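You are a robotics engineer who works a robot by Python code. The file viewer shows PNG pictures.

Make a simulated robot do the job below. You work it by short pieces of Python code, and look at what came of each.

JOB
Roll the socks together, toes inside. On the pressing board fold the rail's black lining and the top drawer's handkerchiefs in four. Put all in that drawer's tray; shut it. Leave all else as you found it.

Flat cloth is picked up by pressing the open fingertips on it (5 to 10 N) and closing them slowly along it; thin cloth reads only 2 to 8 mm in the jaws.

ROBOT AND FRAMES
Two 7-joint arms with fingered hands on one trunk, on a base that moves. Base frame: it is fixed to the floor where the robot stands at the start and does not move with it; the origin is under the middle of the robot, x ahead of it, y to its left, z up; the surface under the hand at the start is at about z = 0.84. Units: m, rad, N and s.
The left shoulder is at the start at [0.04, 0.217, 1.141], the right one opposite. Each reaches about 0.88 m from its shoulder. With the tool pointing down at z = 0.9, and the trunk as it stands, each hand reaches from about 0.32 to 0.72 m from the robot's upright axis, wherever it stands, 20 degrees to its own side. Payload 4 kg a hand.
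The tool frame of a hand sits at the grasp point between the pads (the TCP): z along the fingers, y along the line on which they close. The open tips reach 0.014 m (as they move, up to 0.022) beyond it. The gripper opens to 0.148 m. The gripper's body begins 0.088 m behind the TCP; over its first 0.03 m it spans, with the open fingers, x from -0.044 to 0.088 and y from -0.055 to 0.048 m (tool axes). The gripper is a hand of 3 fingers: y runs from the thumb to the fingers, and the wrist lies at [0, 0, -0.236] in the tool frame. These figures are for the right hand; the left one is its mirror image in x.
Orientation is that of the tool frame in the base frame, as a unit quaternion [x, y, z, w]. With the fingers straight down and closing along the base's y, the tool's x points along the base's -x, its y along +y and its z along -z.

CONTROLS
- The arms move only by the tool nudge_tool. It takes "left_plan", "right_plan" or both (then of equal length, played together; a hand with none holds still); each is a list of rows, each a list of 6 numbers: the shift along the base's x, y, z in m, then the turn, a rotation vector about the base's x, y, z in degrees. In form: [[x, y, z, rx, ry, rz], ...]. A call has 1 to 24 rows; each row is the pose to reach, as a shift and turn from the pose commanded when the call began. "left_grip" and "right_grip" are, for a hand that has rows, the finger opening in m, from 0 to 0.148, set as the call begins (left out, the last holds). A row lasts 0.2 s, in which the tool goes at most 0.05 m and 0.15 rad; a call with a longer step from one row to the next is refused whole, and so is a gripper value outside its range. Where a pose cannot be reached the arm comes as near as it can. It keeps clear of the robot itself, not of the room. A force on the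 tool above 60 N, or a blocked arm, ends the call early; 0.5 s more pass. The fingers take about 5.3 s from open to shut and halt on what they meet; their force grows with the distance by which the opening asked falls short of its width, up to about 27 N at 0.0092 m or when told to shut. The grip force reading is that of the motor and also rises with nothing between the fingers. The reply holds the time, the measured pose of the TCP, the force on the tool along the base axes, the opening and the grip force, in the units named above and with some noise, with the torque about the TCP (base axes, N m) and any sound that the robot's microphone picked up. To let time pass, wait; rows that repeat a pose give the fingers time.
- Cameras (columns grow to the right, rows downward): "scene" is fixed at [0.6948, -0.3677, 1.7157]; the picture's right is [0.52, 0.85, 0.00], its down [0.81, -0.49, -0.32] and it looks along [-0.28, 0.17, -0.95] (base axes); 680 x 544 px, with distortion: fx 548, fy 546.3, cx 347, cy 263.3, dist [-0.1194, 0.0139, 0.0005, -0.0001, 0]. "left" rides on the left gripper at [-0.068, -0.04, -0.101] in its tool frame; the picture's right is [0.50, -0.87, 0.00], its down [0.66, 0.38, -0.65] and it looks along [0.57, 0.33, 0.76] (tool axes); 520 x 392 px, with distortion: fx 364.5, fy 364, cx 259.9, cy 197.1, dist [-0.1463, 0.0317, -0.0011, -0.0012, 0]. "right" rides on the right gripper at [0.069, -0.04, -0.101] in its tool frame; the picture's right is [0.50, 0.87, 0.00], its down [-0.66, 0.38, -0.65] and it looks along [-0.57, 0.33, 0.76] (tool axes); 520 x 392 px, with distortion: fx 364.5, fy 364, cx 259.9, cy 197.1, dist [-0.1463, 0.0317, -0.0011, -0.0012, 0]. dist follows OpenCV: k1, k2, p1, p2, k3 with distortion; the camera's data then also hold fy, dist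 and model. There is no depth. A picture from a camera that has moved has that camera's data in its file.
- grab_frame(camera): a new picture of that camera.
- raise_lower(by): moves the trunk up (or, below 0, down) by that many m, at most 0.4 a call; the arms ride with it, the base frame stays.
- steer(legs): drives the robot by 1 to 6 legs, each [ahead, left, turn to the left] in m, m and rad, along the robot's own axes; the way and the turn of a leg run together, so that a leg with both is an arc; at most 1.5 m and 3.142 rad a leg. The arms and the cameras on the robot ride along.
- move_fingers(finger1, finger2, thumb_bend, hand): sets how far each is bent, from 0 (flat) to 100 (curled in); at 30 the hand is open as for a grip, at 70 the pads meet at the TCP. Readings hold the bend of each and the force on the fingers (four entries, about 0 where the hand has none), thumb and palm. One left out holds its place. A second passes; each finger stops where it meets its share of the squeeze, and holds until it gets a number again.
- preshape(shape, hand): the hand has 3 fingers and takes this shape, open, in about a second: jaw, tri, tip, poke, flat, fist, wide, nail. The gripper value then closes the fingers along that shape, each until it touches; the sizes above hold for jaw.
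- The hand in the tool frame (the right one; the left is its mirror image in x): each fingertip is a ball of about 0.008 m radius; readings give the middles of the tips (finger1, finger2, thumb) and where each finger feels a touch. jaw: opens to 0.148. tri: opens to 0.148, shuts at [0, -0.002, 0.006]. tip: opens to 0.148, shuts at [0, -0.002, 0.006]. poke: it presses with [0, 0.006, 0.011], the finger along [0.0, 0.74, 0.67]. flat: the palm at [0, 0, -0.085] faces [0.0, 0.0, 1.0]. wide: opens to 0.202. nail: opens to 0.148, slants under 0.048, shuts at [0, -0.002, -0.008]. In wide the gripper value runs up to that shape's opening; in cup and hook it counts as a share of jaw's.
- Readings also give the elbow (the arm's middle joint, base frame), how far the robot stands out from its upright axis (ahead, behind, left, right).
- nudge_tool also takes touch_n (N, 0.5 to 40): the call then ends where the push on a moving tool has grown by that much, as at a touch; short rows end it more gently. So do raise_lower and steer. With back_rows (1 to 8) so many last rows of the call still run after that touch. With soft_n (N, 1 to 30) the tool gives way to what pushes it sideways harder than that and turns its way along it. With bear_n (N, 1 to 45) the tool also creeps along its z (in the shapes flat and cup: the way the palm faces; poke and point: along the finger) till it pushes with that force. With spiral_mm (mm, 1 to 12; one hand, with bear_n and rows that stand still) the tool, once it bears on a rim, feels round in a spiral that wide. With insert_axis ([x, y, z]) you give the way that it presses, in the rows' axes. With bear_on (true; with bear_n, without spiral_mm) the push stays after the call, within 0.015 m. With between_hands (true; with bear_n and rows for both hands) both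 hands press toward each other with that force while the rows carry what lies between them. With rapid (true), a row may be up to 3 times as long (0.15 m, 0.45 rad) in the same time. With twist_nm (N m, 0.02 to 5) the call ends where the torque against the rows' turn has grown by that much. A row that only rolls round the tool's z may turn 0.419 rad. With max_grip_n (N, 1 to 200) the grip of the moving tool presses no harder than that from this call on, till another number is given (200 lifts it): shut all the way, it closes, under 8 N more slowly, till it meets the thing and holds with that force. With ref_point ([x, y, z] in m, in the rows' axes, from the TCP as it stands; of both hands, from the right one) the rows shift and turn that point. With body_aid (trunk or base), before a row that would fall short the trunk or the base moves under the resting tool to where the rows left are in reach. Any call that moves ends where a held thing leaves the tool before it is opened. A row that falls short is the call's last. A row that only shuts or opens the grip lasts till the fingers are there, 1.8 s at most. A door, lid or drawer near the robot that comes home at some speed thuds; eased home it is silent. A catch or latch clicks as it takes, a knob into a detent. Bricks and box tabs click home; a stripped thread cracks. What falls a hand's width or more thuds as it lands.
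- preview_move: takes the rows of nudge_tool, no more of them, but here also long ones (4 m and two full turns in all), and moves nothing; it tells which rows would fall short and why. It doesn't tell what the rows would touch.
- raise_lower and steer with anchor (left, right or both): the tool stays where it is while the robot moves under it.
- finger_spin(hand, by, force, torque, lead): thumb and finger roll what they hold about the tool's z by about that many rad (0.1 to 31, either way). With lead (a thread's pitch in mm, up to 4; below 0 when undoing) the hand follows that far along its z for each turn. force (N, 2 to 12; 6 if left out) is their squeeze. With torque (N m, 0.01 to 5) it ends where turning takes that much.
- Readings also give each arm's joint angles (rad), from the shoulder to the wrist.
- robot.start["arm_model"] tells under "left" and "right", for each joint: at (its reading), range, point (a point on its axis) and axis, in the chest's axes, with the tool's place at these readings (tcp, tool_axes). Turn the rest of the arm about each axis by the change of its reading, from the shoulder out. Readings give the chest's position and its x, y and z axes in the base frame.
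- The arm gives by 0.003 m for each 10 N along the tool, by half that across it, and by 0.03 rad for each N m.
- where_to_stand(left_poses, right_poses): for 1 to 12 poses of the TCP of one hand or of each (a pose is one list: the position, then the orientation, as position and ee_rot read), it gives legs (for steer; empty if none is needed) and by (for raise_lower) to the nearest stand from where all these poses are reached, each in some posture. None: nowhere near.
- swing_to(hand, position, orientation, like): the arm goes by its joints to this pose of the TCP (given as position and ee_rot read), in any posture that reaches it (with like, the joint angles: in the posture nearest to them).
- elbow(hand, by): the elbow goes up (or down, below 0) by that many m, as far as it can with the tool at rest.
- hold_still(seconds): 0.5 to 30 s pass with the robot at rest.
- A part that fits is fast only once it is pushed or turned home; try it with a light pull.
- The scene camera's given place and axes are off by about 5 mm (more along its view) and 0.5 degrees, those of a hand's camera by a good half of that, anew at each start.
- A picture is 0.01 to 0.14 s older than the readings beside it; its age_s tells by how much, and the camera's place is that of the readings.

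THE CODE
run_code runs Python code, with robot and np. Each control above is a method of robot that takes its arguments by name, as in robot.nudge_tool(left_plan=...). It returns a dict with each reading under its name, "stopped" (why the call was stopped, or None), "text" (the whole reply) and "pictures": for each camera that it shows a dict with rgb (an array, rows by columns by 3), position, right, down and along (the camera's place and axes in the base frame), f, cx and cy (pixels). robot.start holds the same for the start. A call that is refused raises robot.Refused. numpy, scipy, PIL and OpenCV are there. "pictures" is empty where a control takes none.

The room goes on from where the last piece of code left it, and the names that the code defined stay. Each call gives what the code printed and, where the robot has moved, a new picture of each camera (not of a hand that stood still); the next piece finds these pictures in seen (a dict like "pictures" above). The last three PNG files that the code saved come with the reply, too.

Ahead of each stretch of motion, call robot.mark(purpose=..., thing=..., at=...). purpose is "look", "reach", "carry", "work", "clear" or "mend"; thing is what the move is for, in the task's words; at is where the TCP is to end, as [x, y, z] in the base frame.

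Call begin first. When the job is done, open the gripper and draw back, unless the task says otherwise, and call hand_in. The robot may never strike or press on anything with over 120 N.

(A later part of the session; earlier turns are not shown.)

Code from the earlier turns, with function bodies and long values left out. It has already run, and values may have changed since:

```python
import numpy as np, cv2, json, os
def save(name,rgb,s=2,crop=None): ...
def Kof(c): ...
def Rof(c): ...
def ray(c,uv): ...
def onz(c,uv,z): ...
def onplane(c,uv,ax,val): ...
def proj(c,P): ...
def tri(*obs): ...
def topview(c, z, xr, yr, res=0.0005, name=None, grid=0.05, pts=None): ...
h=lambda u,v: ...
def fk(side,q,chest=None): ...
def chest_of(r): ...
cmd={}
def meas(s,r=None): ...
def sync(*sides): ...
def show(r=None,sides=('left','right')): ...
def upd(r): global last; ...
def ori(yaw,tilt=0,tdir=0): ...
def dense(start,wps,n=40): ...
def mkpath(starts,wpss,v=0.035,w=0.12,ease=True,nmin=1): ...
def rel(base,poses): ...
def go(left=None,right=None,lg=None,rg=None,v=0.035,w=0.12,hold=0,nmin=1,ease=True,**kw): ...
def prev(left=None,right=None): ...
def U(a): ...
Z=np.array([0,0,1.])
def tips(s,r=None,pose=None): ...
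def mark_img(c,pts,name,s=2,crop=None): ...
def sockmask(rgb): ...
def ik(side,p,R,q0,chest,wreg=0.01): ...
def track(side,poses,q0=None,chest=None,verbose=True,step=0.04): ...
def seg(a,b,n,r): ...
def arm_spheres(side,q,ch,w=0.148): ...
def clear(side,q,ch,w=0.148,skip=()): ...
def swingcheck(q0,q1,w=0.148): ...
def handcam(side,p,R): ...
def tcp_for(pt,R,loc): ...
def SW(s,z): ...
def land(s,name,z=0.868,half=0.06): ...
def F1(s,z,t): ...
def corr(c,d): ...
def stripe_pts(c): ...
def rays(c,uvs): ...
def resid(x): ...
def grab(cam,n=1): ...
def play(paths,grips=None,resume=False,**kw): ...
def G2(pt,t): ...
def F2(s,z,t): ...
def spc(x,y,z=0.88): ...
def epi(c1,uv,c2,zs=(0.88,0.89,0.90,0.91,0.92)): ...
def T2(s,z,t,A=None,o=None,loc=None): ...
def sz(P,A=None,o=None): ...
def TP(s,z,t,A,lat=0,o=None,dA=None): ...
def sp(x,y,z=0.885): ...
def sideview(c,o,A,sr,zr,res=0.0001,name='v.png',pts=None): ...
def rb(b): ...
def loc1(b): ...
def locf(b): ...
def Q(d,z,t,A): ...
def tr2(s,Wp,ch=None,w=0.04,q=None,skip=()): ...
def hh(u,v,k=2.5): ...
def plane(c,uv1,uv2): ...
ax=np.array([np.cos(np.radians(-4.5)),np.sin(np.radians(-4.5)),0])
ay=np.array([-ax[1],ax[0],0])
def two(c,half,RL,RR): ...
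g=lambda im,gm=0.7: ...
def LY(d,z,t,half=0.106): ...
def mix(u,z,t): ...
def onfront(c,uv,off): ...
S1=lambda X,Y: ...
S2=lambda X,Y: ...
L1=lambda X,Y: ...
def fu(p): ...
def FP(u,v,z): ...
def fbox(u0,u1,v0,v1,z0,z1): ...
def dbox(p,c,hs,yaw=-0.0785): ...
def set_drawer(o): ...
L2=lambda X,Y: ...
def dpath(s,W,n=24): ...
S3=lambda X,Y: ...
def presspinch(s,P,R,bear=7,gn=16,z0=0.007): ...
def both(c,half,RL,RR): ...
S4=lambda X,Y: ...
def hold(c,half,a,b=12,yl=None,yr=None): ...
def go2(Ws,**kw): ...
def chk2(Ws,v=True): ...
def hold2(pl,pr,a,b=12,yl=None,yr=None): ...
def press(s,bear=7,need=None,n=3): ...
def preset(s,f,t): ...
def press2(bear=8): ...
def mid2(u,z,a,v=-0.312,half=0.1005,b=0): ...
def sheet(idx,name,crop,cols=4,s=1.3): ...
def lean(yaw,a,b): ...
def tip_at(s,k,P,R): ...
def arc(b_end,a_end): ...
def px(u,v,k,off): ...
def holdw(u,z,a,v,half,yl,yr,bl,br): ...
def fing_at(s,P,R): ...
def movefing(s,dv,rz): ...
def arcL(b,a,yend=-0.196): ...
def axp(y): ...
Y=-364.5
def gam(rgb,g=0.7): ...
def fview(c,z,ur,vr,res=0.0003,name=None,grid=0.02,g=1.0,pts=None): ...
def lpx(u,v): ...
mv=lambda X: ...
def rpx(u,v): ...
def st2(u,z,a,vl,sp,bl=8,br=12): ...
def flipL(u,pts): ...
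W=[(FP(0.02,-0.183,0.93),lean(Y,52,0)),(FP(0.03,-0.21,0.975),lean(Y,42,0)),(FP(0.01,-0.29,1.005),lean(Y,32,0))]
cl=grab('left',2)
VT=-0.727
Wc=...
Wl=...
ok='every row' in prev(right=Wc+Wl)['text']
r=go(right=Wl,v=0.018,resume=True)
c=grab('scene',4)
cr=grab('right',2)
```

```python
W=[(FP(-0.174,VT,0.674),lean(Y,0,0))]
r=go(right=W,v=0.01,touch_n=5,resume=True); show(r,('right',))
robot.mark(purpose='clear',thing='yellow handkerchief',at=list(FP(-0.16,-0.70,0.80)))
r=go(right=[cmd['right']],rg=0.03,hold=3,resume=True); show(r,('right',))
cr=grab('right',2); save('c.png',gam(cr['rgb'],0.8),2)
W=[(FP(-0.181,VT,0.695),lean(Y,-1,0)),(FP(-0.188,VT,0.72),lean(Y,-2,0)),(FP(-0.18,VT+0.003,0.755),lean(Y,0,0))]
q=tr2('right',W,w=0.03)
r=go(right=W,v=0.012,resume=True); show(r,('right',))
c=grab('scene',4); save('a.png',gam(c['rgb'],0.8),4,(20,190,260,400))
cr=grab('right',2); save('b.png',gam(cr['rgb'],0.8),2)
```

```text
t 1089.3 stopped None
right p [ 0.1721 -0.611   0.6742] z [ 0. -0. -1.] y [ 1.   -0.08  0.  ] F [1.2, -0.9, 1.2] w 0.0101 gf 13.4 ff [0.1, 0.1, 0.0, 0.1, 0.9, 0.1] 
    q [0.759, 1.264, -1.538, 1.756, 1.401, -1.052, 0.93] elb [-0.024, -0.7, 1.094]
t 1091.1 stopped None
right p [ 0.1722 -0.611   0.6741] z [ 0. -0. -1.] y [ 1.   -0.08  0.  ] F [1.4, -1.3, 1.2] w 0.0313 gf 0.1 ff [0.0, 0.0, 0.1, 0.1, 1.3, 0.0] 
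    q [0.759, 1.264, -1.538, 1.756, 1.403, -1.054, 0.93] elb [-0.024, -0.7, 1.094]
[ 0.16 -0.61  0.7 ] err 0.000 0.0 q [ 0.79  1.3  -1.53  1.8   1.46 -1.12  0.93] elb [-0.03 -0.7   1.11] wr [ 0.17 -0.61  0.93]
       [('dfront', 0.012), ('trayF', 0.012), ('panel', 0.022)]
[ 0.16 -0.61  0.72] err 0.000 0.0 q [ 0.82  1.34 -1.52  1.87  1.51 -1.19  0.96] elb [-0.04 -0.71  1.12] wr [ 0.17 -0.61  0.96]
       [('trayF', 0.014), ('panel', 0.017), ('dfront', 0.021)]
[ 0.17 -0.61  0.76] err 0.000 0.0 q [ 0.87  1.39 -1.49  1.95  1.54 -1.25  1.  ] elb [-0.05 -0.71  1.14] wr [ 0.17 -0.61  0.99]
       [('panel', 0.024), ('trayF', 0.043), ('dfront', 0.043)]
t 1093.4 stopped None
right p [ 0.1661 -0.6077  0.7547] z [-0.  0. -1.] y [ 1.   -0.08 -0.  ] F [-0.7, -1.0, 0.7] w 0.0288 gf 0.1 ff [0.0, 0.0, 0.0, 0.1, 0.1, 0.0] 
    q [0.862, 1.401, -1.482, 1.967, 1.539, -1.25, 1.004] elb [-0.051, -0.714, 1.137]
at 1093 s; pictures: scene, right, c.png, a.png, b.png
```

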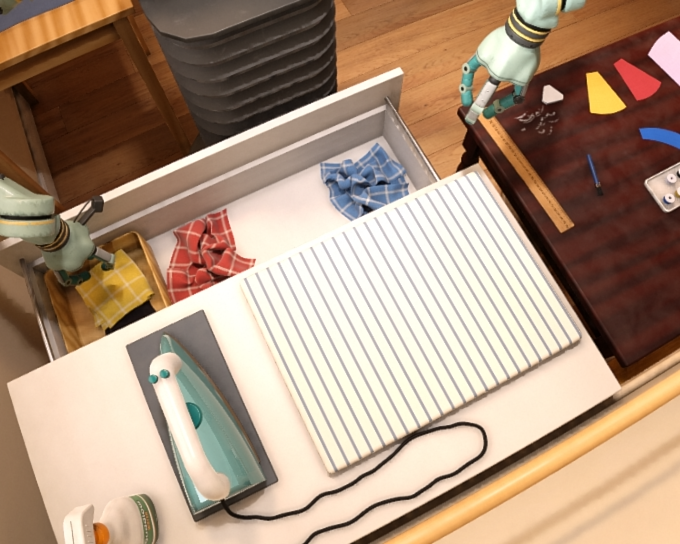

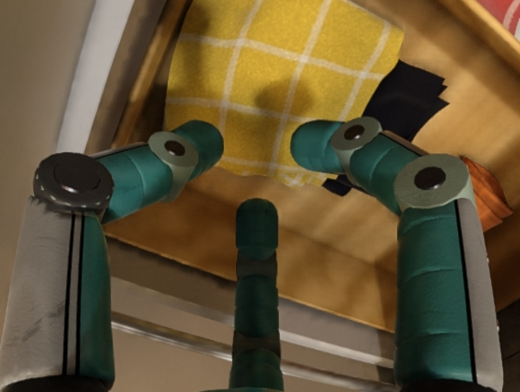

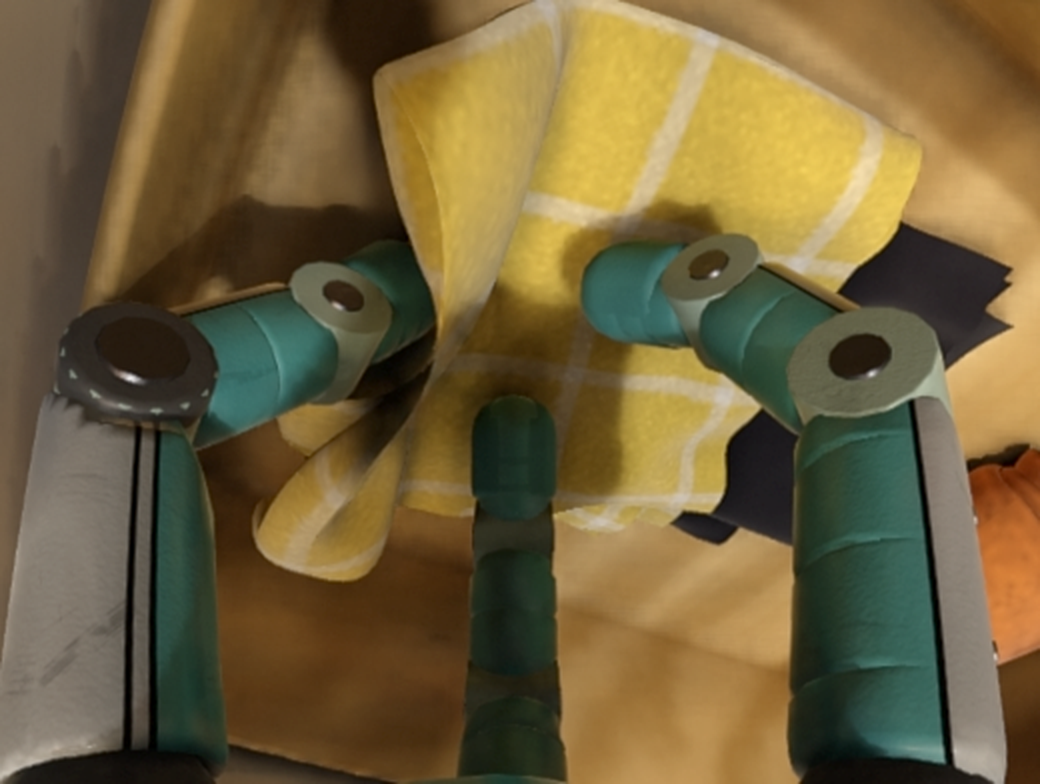

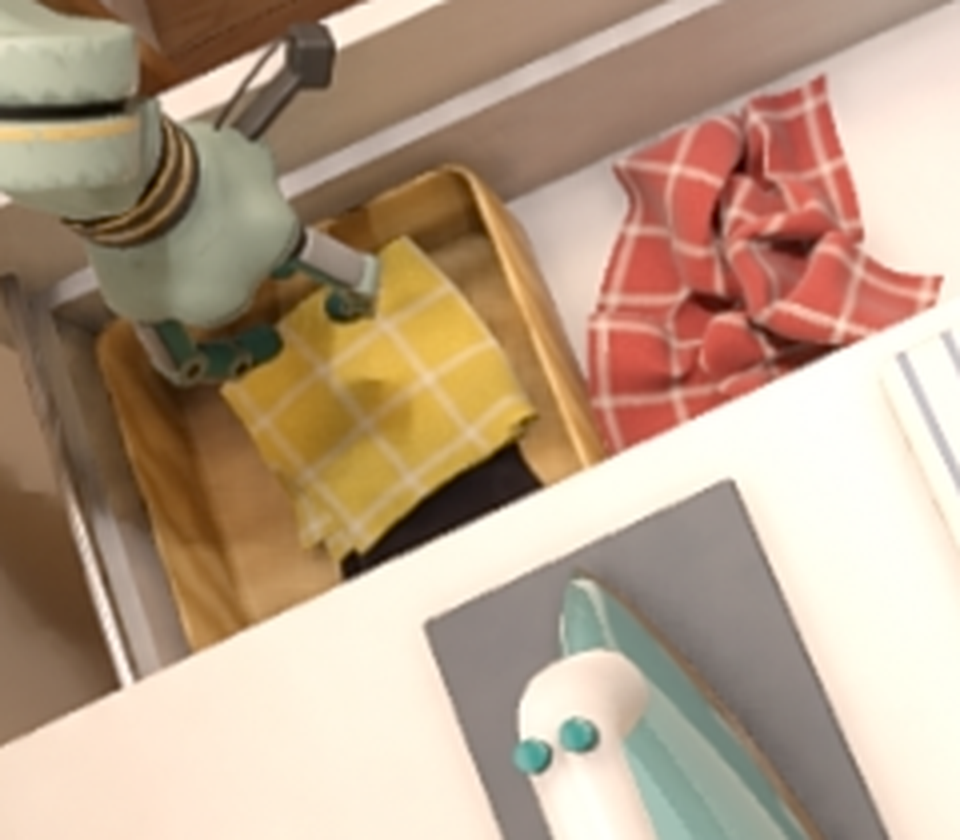

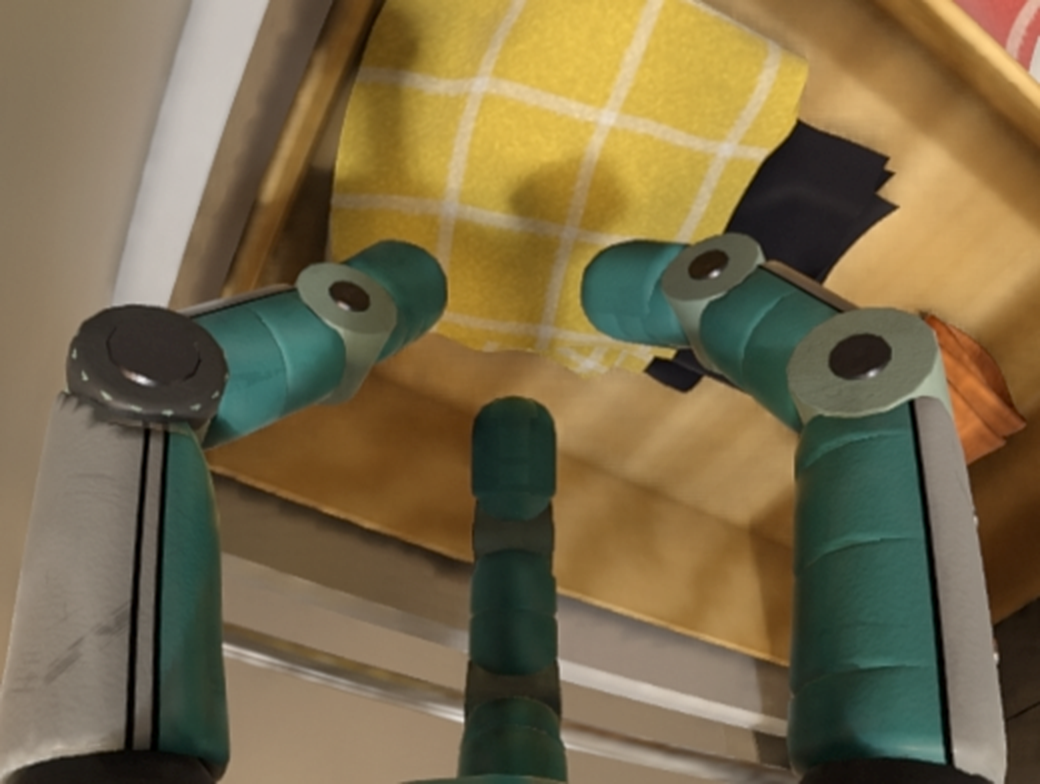

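```python
c=grab('scene',8)
fview(cr,0.655,(-0.25,0.03),(-0.84,-0.62),name='a.png',g=0.75)
fview(c,0.635,(-0.27,-0.04),(-0.66,-0.38),res=0.0003,name='b.png',g=0.9)
fview(c,0.635,(-0.27,-0.04),(-0.30,-0.02),res=0.0003,name='c.png',g=0.9)
for a,b in [((530,412),(805,65)),((432,382),(608,118)),((372,428),(570,235)),((410,480),(650,300))][:3]:
    p_,e=tri((c,px(*a,4,(20,190))),(cr,px(*b,2,(0,0)))); print(np.round(fu(p_),3),e)
```

```text
[-0.12  -0.66   0.645] [0.0005, 0.0005]
[-0.159 -0.702  0.644] [0.0017, 0.0017]
[-0.149 -0.739  0.647] [0.0024, 0.0024]
at 1093 s; pictures: a.png, b.png, c.png
```

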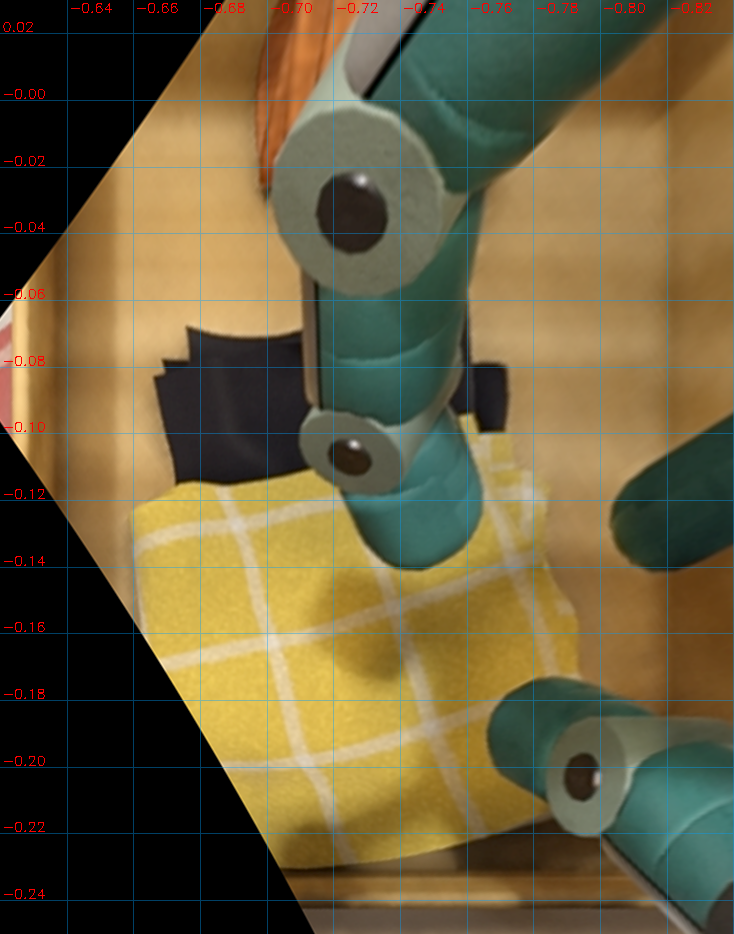

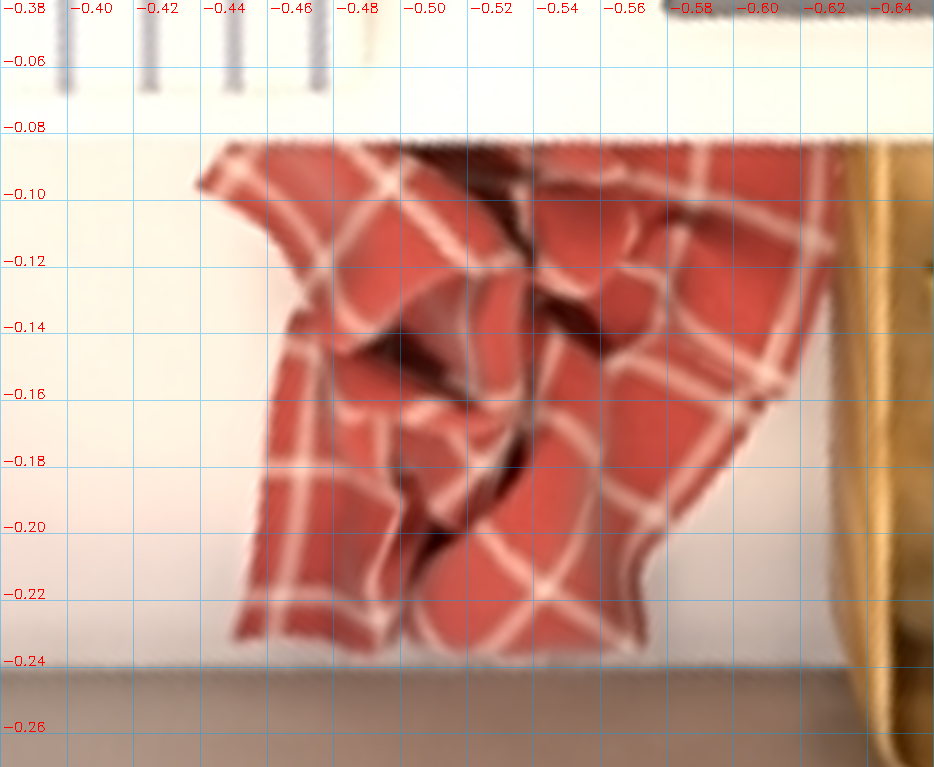

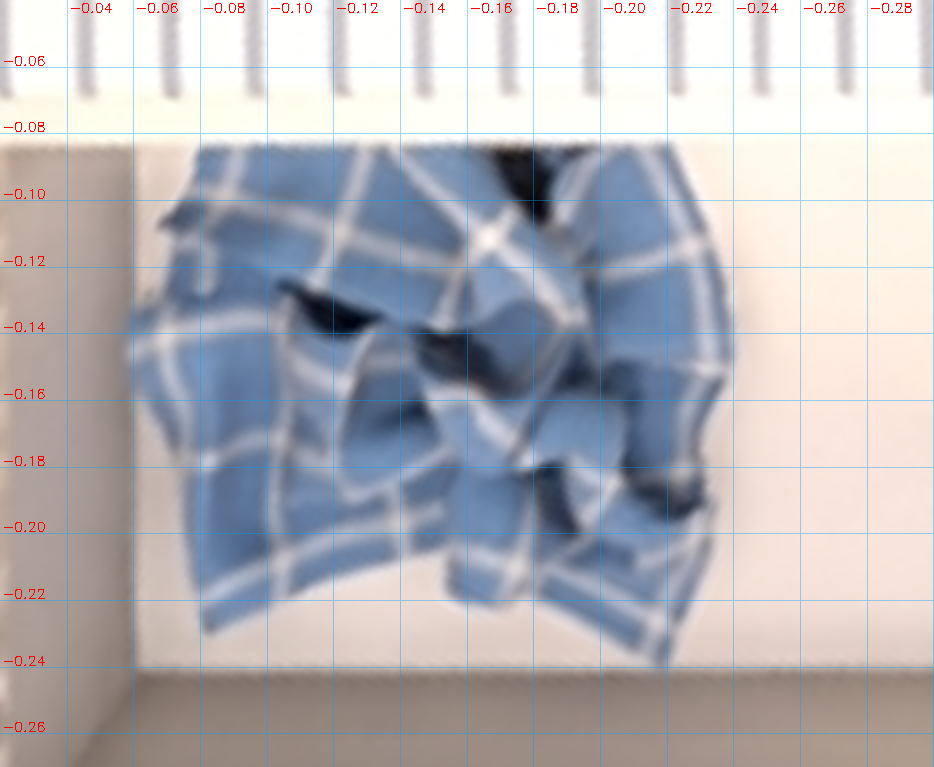

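```python
W=[(FP(-0.15,-0.69,0.83),lean(-352,3,0)),(FP(-0.13,-0.52,0.86),lean(-300,6,0)),(FP(-0.12,-0.36,0.83),lean(-250,8,0)),(FP(-0.11,-0.265,0.775),lean(-222,10,0))]
prev(right=W); q=tr2('right',W,w=0.03)
robot.mark(purpose='reach',thing='blue handkerchief',at=[0.319,-0.112,0.67])
r=go(right=W,v=0.04,w=0.145,resume=True); show(r,('right',))
cr=grab('right',3); save('b.png',gam(cr['rgb'],0.9),2)
cl=grab('left',3); save('c.png',gam(cl['rgb'],0.9),2)
```

```text
every row is in reach
right fingertips at the last pose, as now bent (base frame): [[0.252, -0.163, 0.765], [0.278, -0.134, 0.77], [0.29, -0.171, 0.772]]
[ 0.2  -0.58  0.83] err 0.000 0.0 q [ 1.01  1.4  -1.41  2.1   1.68 -1.49  0.96] elb [-0.04 -0.71  1.15] wr [ 0.19 -0.58  1.07]
       [('panel', 0.069), ('wall', 0.091), ('top', 0.111)]
[ 0.23 -0.41  0.86] err 0.000 0.0 q [ 1.17  1.   -1.47  2.32  1.74 -1.84  0.78] elb [ 0.09 -0.66  1.11] wr [ 0.21 -0.41  1.09]
       [('top', 0.093), ('board', 0.104), ('panel', 0.117)]
[ 0.25 -0.25  0.83] err 0.000 0.0 q [ 1.16  0.5  -1.56  2.19  1.69 -2.01  0.33] elb [ 0.2  -0.53  1.06] wr [ 0.22 -0.25  1.06]
       [('top', 0.09), ('panel', 0.09), ('board', 0.102)]
[ 0.27 -0.16  0.78] err 0.000 0.0 q [ 1.05  0.23 -1.6   1.92  1.53 -1.99 -0.15] elb [ 0.22 -0.43  1.01] wr [ 0.23 -0.15  1.01]
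       [('top', 0.067), ('board', 0.087), ('panel', 0.092)]
t 1098.7 stopped None
right p [ 0.272  -0.1556  0.7748] z [ 0.17 -0.01 -0.99] y [-0.73  0.67 -0.13] F [0.0, -2.0, 1.6] w 0.0288 gf 0.1 ff [0.0, 0.1, 0.0, 0.0, 0.0, 0.0] 
    q [1.051, 0.23, -1.597, 1.934, 1.534, -1.997, -0.134] elb [0.216, -0.433, 1.012]
at 1099 s; pictures: scene, right, b.png, c.png
```

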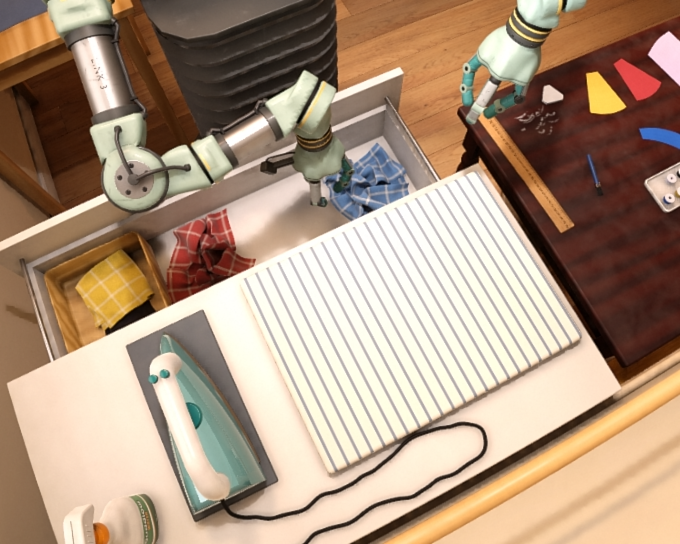

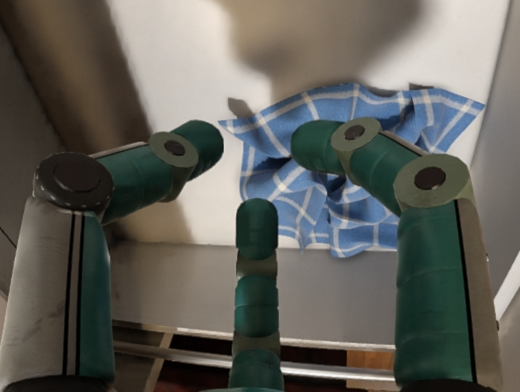

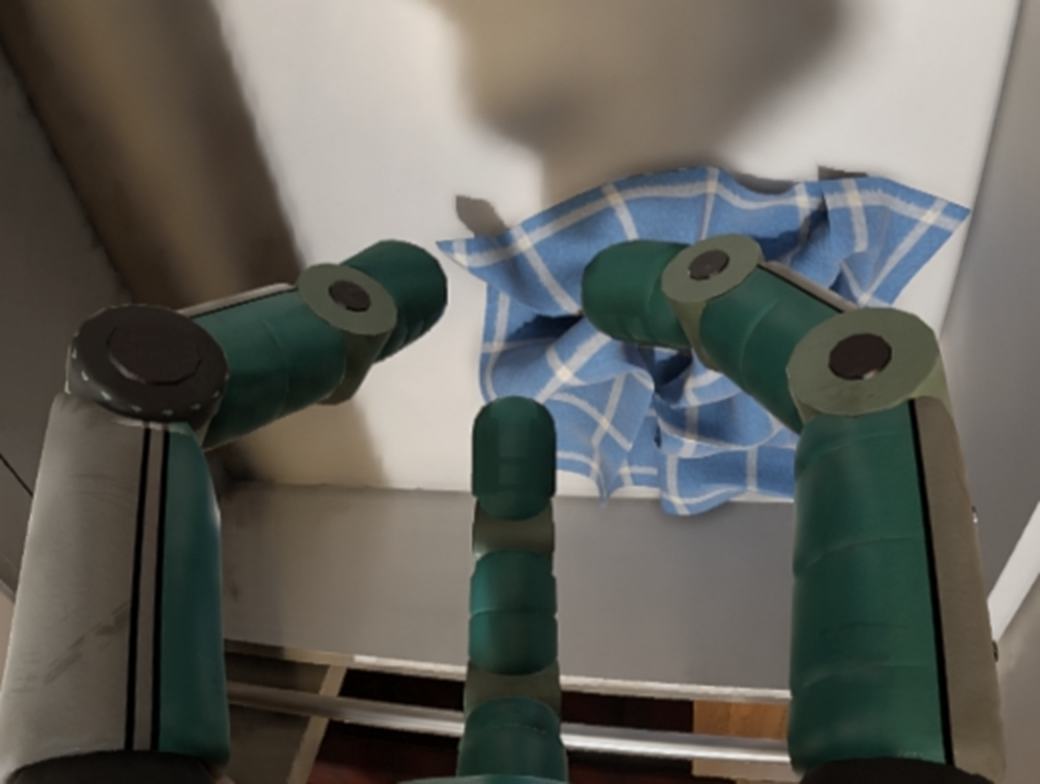

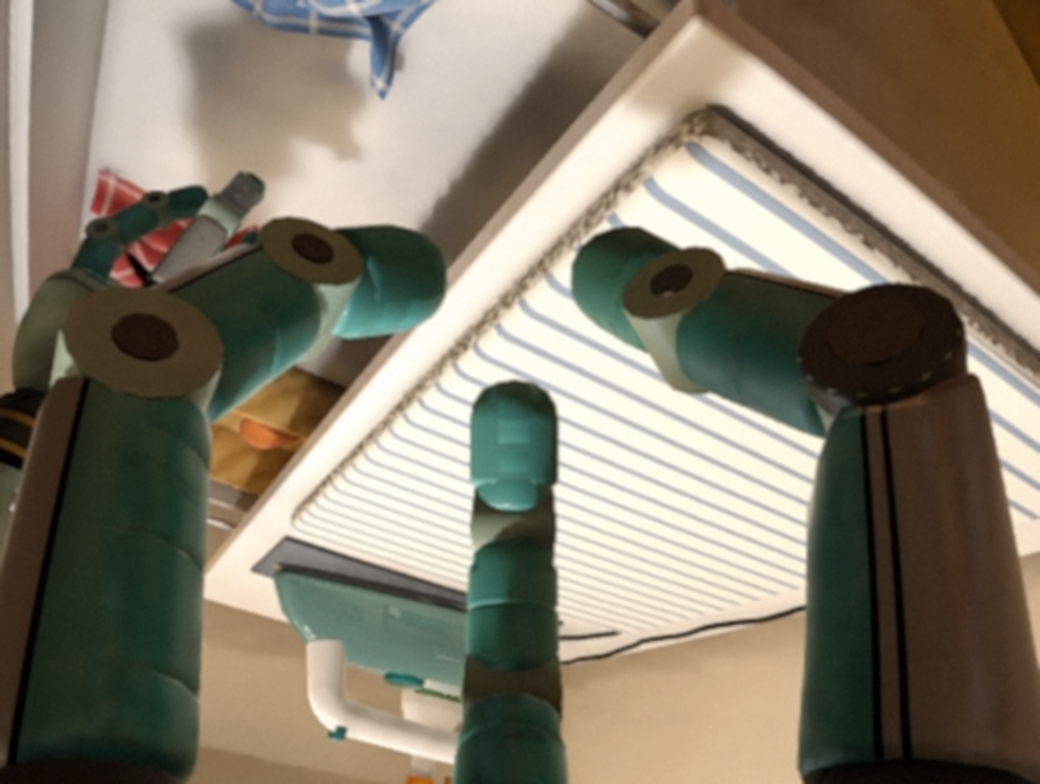

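```python
save('a.png',gam(cr['rgb'],0.9),8,(205,85,315,200))
save('b.png',gam(cl['rgb'],0.8),10,(150,0,230,60))
T,e=tri((cr,px(437,242,2,(0,0))),(cl,px(382,98,2,(0,0)))); print(T,fu(T),e)
```

```text
[ 0.3277 -0.1234  0.6619] [-0.0565 -0.2286  0.6619] [0.0005, 0.0005]
at 1099 s; pictures: a.png, b.png
```

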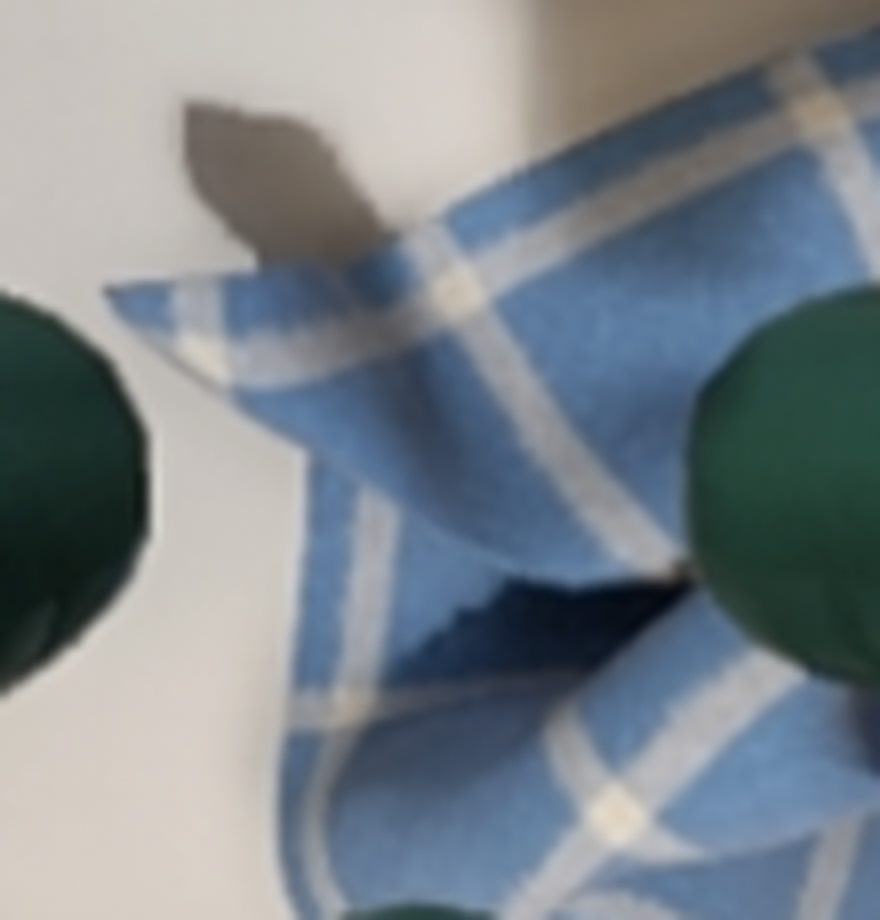

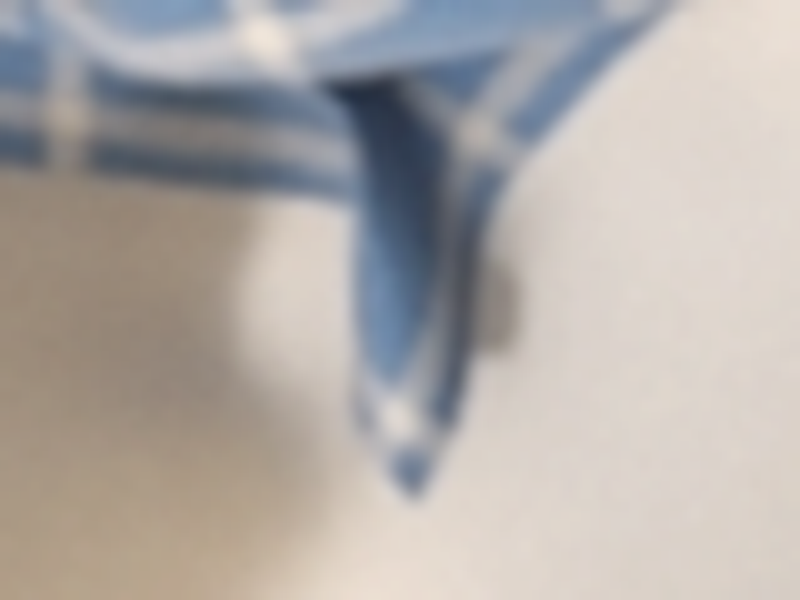

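```python
X1,e=tri((cr,px(203,352,8,(205,85))),(cl,px(395,415,10,(150,0)))); print(np.round(fu(X1),4),e)
o,d1=ray(cl,px(352,380,10,(150,0))); _,d2=ray(cl,px(352,130,10,(150,0))); n=np.cross(d1,d2)
for uv in [(240,402),(310,450),(420,525),(520,575)]:
    ol,dl=ray(cr,px(*uv,8,(205,85))); t=n@(o-ol)/(n@dl); print(uv,np.round(fu(ol+t*dl),4))
for uv in [(455,290),(820,110),(345,705)]: print(np.round(fu(onz(cr,px(*uv,8,(205,85)),0.632)),4))
fview(cr,0.635,(-0.26,0.0),(-0.28,-0.03),res=0.0003,name='c.png',g=0.9)
```

```text
[-0.0629 -0.2208  0.6598] [0.0004, 0.0004]
(240, 402) [-0.0674 -0.22    0.6671]
(310, 450) [-0.0716 -0.2125  0.6633]
(420, 525) [-0.0786 -0.2     0.6569]
(520, 575) [-0.0855 -0.1888  0.649 ]
[-0.0792 -0.2105  0.632 ]
[-0.1153 -0.2279  0.632 ]
[-0.0602 -0.16    0.632 ]
at 1099 s; pictures: c.png
```

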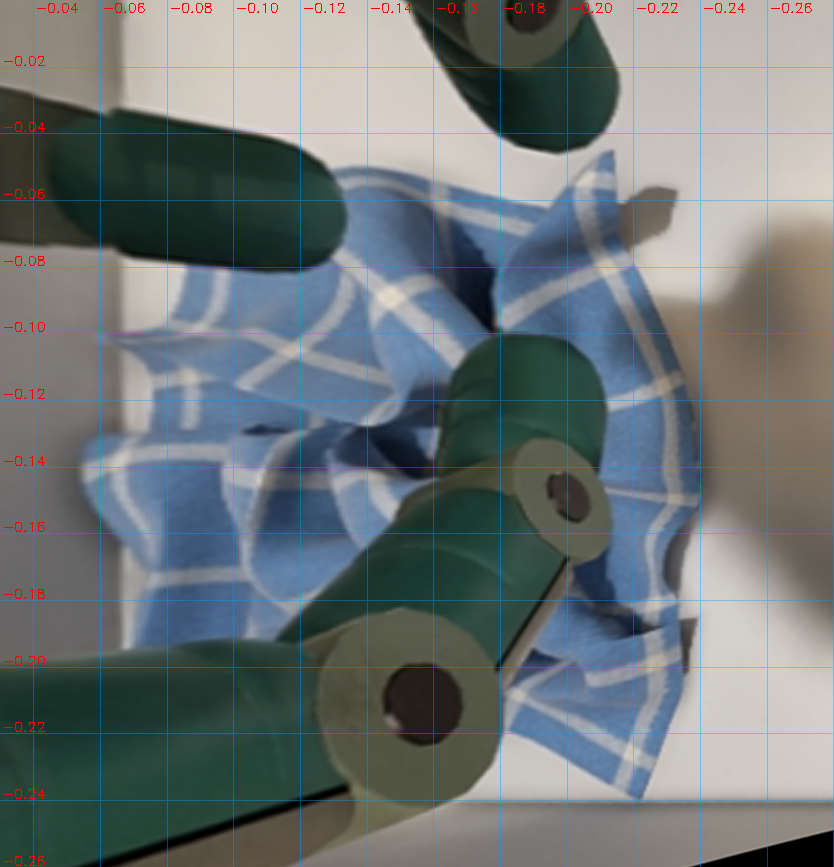

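```python
RB=lean(-147,21,0)
Gc=FP(-0.069,-0.2125,0.651); PB=Gc-RB.apply([0,-0.004,0.006])
W=[(FP(-0.105,-0.235,0.735),lean(-175,17,0)),(PB-RB.apply([0,0,0.038]),RB),(PB,RB)]
ok='every row' in prev(right=W)['text']; q=tr2('right',W,w=0.029)
if ok:
    r=go(right=W[:2],v=0.025,w=0.14); show(r,('right',))
    cr=grab('right',3); save('b.png',gam(cr['rgb'],0.9),2)
    print(proj(cr,np.array([T,X1]))*2)
```

```text
every row is in reach
right fingertips at the last pose, as now bent (base frame): [[0.315, -0.131, 0.651], [0.295, -0.098, 0.642], [0.332, -0.096, 0.656]]
[ 0.28 -0.13  0.74] err 0.000 0.0 q [ 1.01  0.14 -1.72  1.83  1.29 -1.9  -0.94] elb [ 0.21 -0.4   1.  ] wr [ 0.21 -0.12  0.96]
       [('top', 0.066), ('panel', 0.073), ('board', 0.082)]
[ 0.3  -0.11  0.69] err 0.000 0.0 q [ 1.    0.06 -1.84  1.64  1.12 -1.7  -1.48] elb [ 0.21 -0.37  0.99] wr [ 0.21 -0.1   0.91]
       [('top', 0.036), ('dfloor', 0.042), ('panel', 0.048)]
[ 0.31 -0.11  0.66] err 0.000 0.0 q [ 0.96  0.04 -1.86  1.5   1.03 -1.56 -1.58] elb [ 0.2  -0.36  0.98] wr [ 0.23 -0.1   0.88]
       [('dfloor', 0.006), ('top', 0.033), ('panel', 0.036)]
t 1101.4 stopped None
right p [ 0.2983 -0.1077  0.6905] z [ 0.35 -0.03 -0.93] y [-0.79 -0.55 -0.28] F [0.1, -0.9, 0.9] w 0.0288 gf 0.0 ff [0.0, 0.0, 0.0, 0.0, 0.0, 0.0] 
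    q [0.986, 0.061, -1.824, 1.651, 1.122, -1.738, -1.475] elb [0.208, -0.372, 0.985]
[[541.5875 171.4072]
 [518.8974 212.3088]]
at 1101 s; pictures: scene, right, b.png
```

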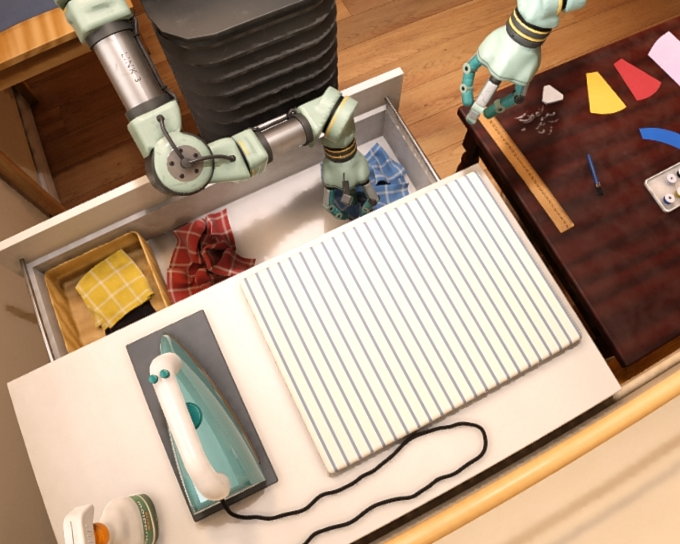

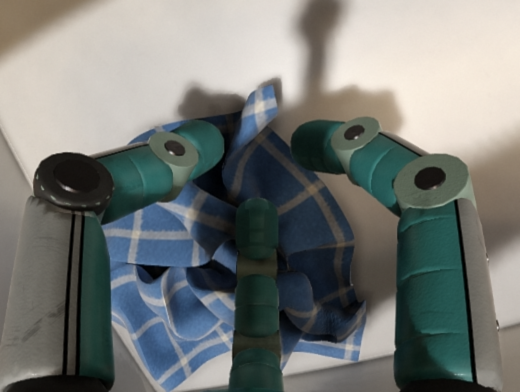

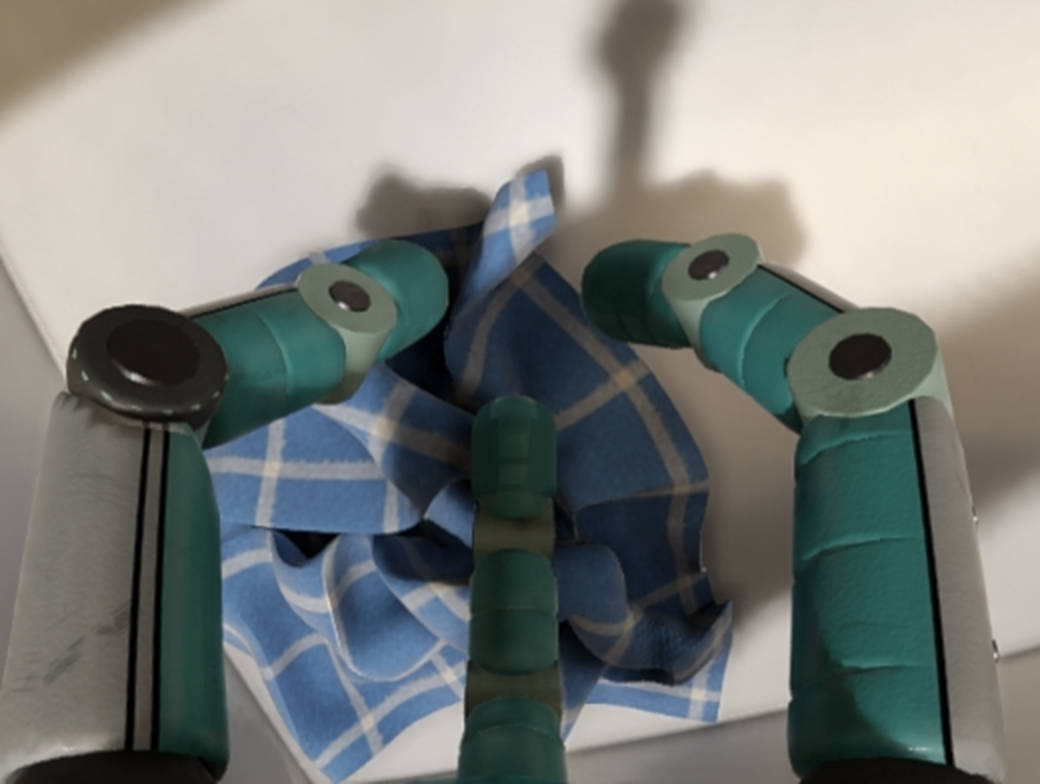

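```python
r=go(right=[(PB+Z*0.001,RB)],v=0.015,resume=True)
cr=grab('right',2); save('a.png',gam(cr['rgb'],0.8),2)
robot.mark(purpose='work',thing='blue handkerchief',at=list(PB))
r=go(right=[cmd['right']],rg=0,hold=7,max_grip_n=14); show(r,('right',))
cr=grab('right',2); save('b.png',gam(cr['rgb'],0.8),2)
```

```text
t 1106.1 stopped None
right p [ 0.312  -0.1087  0.6558] z [ 0.35 -0.03 -0.94] y [-0.79 -0.55 -0.28] F [1.2, -1.0, 2.5] w 0.0 gf 13.7 ff [0.1, 0.0, 0.0, 0.0, 0.0, 0.1] 
    q [0.944, 0.044, -1.838, 1.51, 1.035, -1.599, -1.583] elb [0.199, -0.365, 0.972]
at 1106 s; pictures: scene, right, a.png, b.png
```

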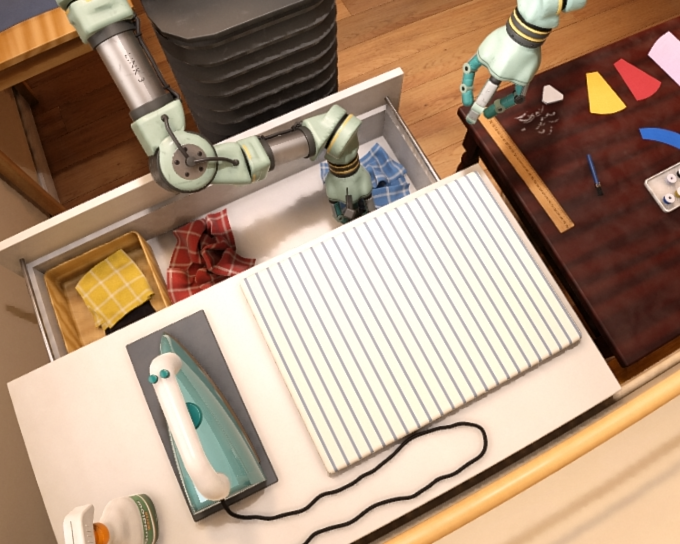

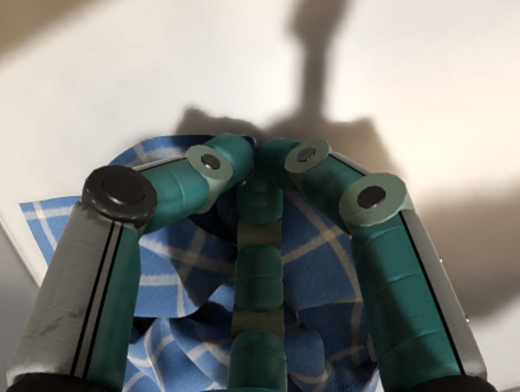

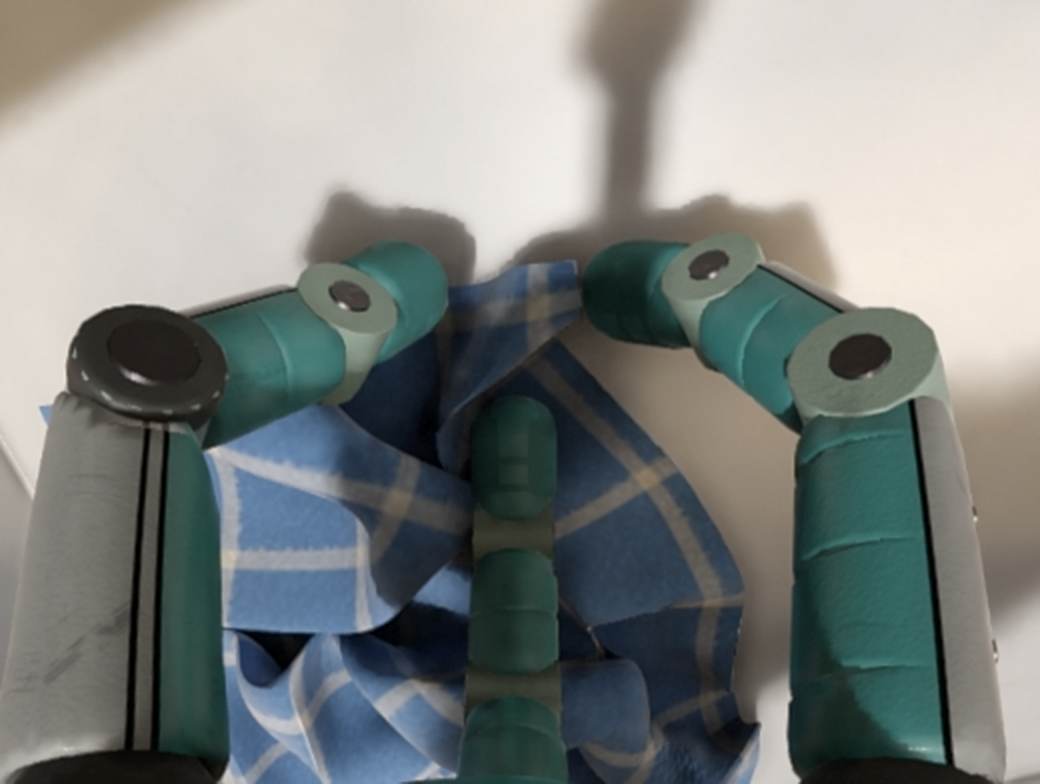

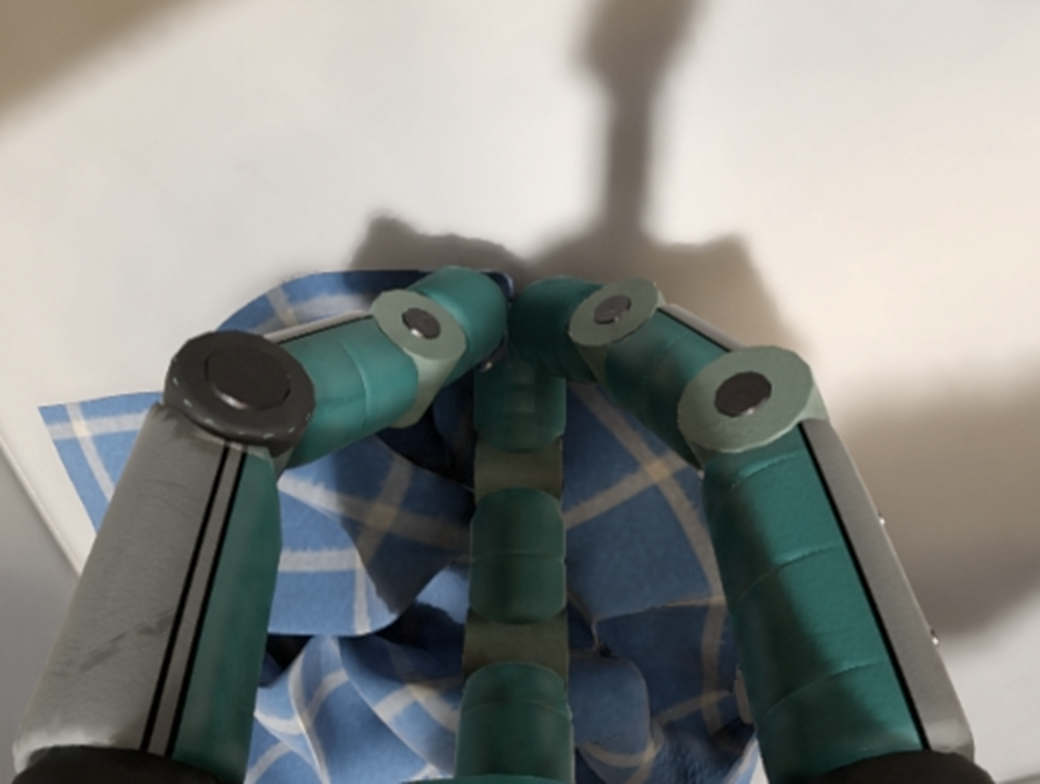

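```python
p,R=cmd['right']
robot.mark(purpose='carry',thing='blue handkerchief',at=list(FP(-0.11,-0.36,0.70)))
r=go(right=[(p+Z*0.025-ax*0.012-ay*0.015,R)],v=0.015,resume=True); show(r,('right',))
cr=grab('right',2); save('b.png',gam(cr['rgb'],0.8),2)
```

```text
t 1107.5 stopped None
right p [ 0.2986 -0.1224  0.6808] z [ 0.35 -0.03 -0.94] y [-0.79 -0.55 -0.28] F [1.1, -0.4, 1.3] w 0.0 gf 14.3 ff [0.1, 0.0, 0.0, 0.1, 0.1, 0.1] 
    q [0.963, 0.101, -1.817, 1.66, 1.084, -1.716, -1.504] elb [0.202, -0.386, 0.9779]
at 1108 s; pictures: scene, right, b.png
```

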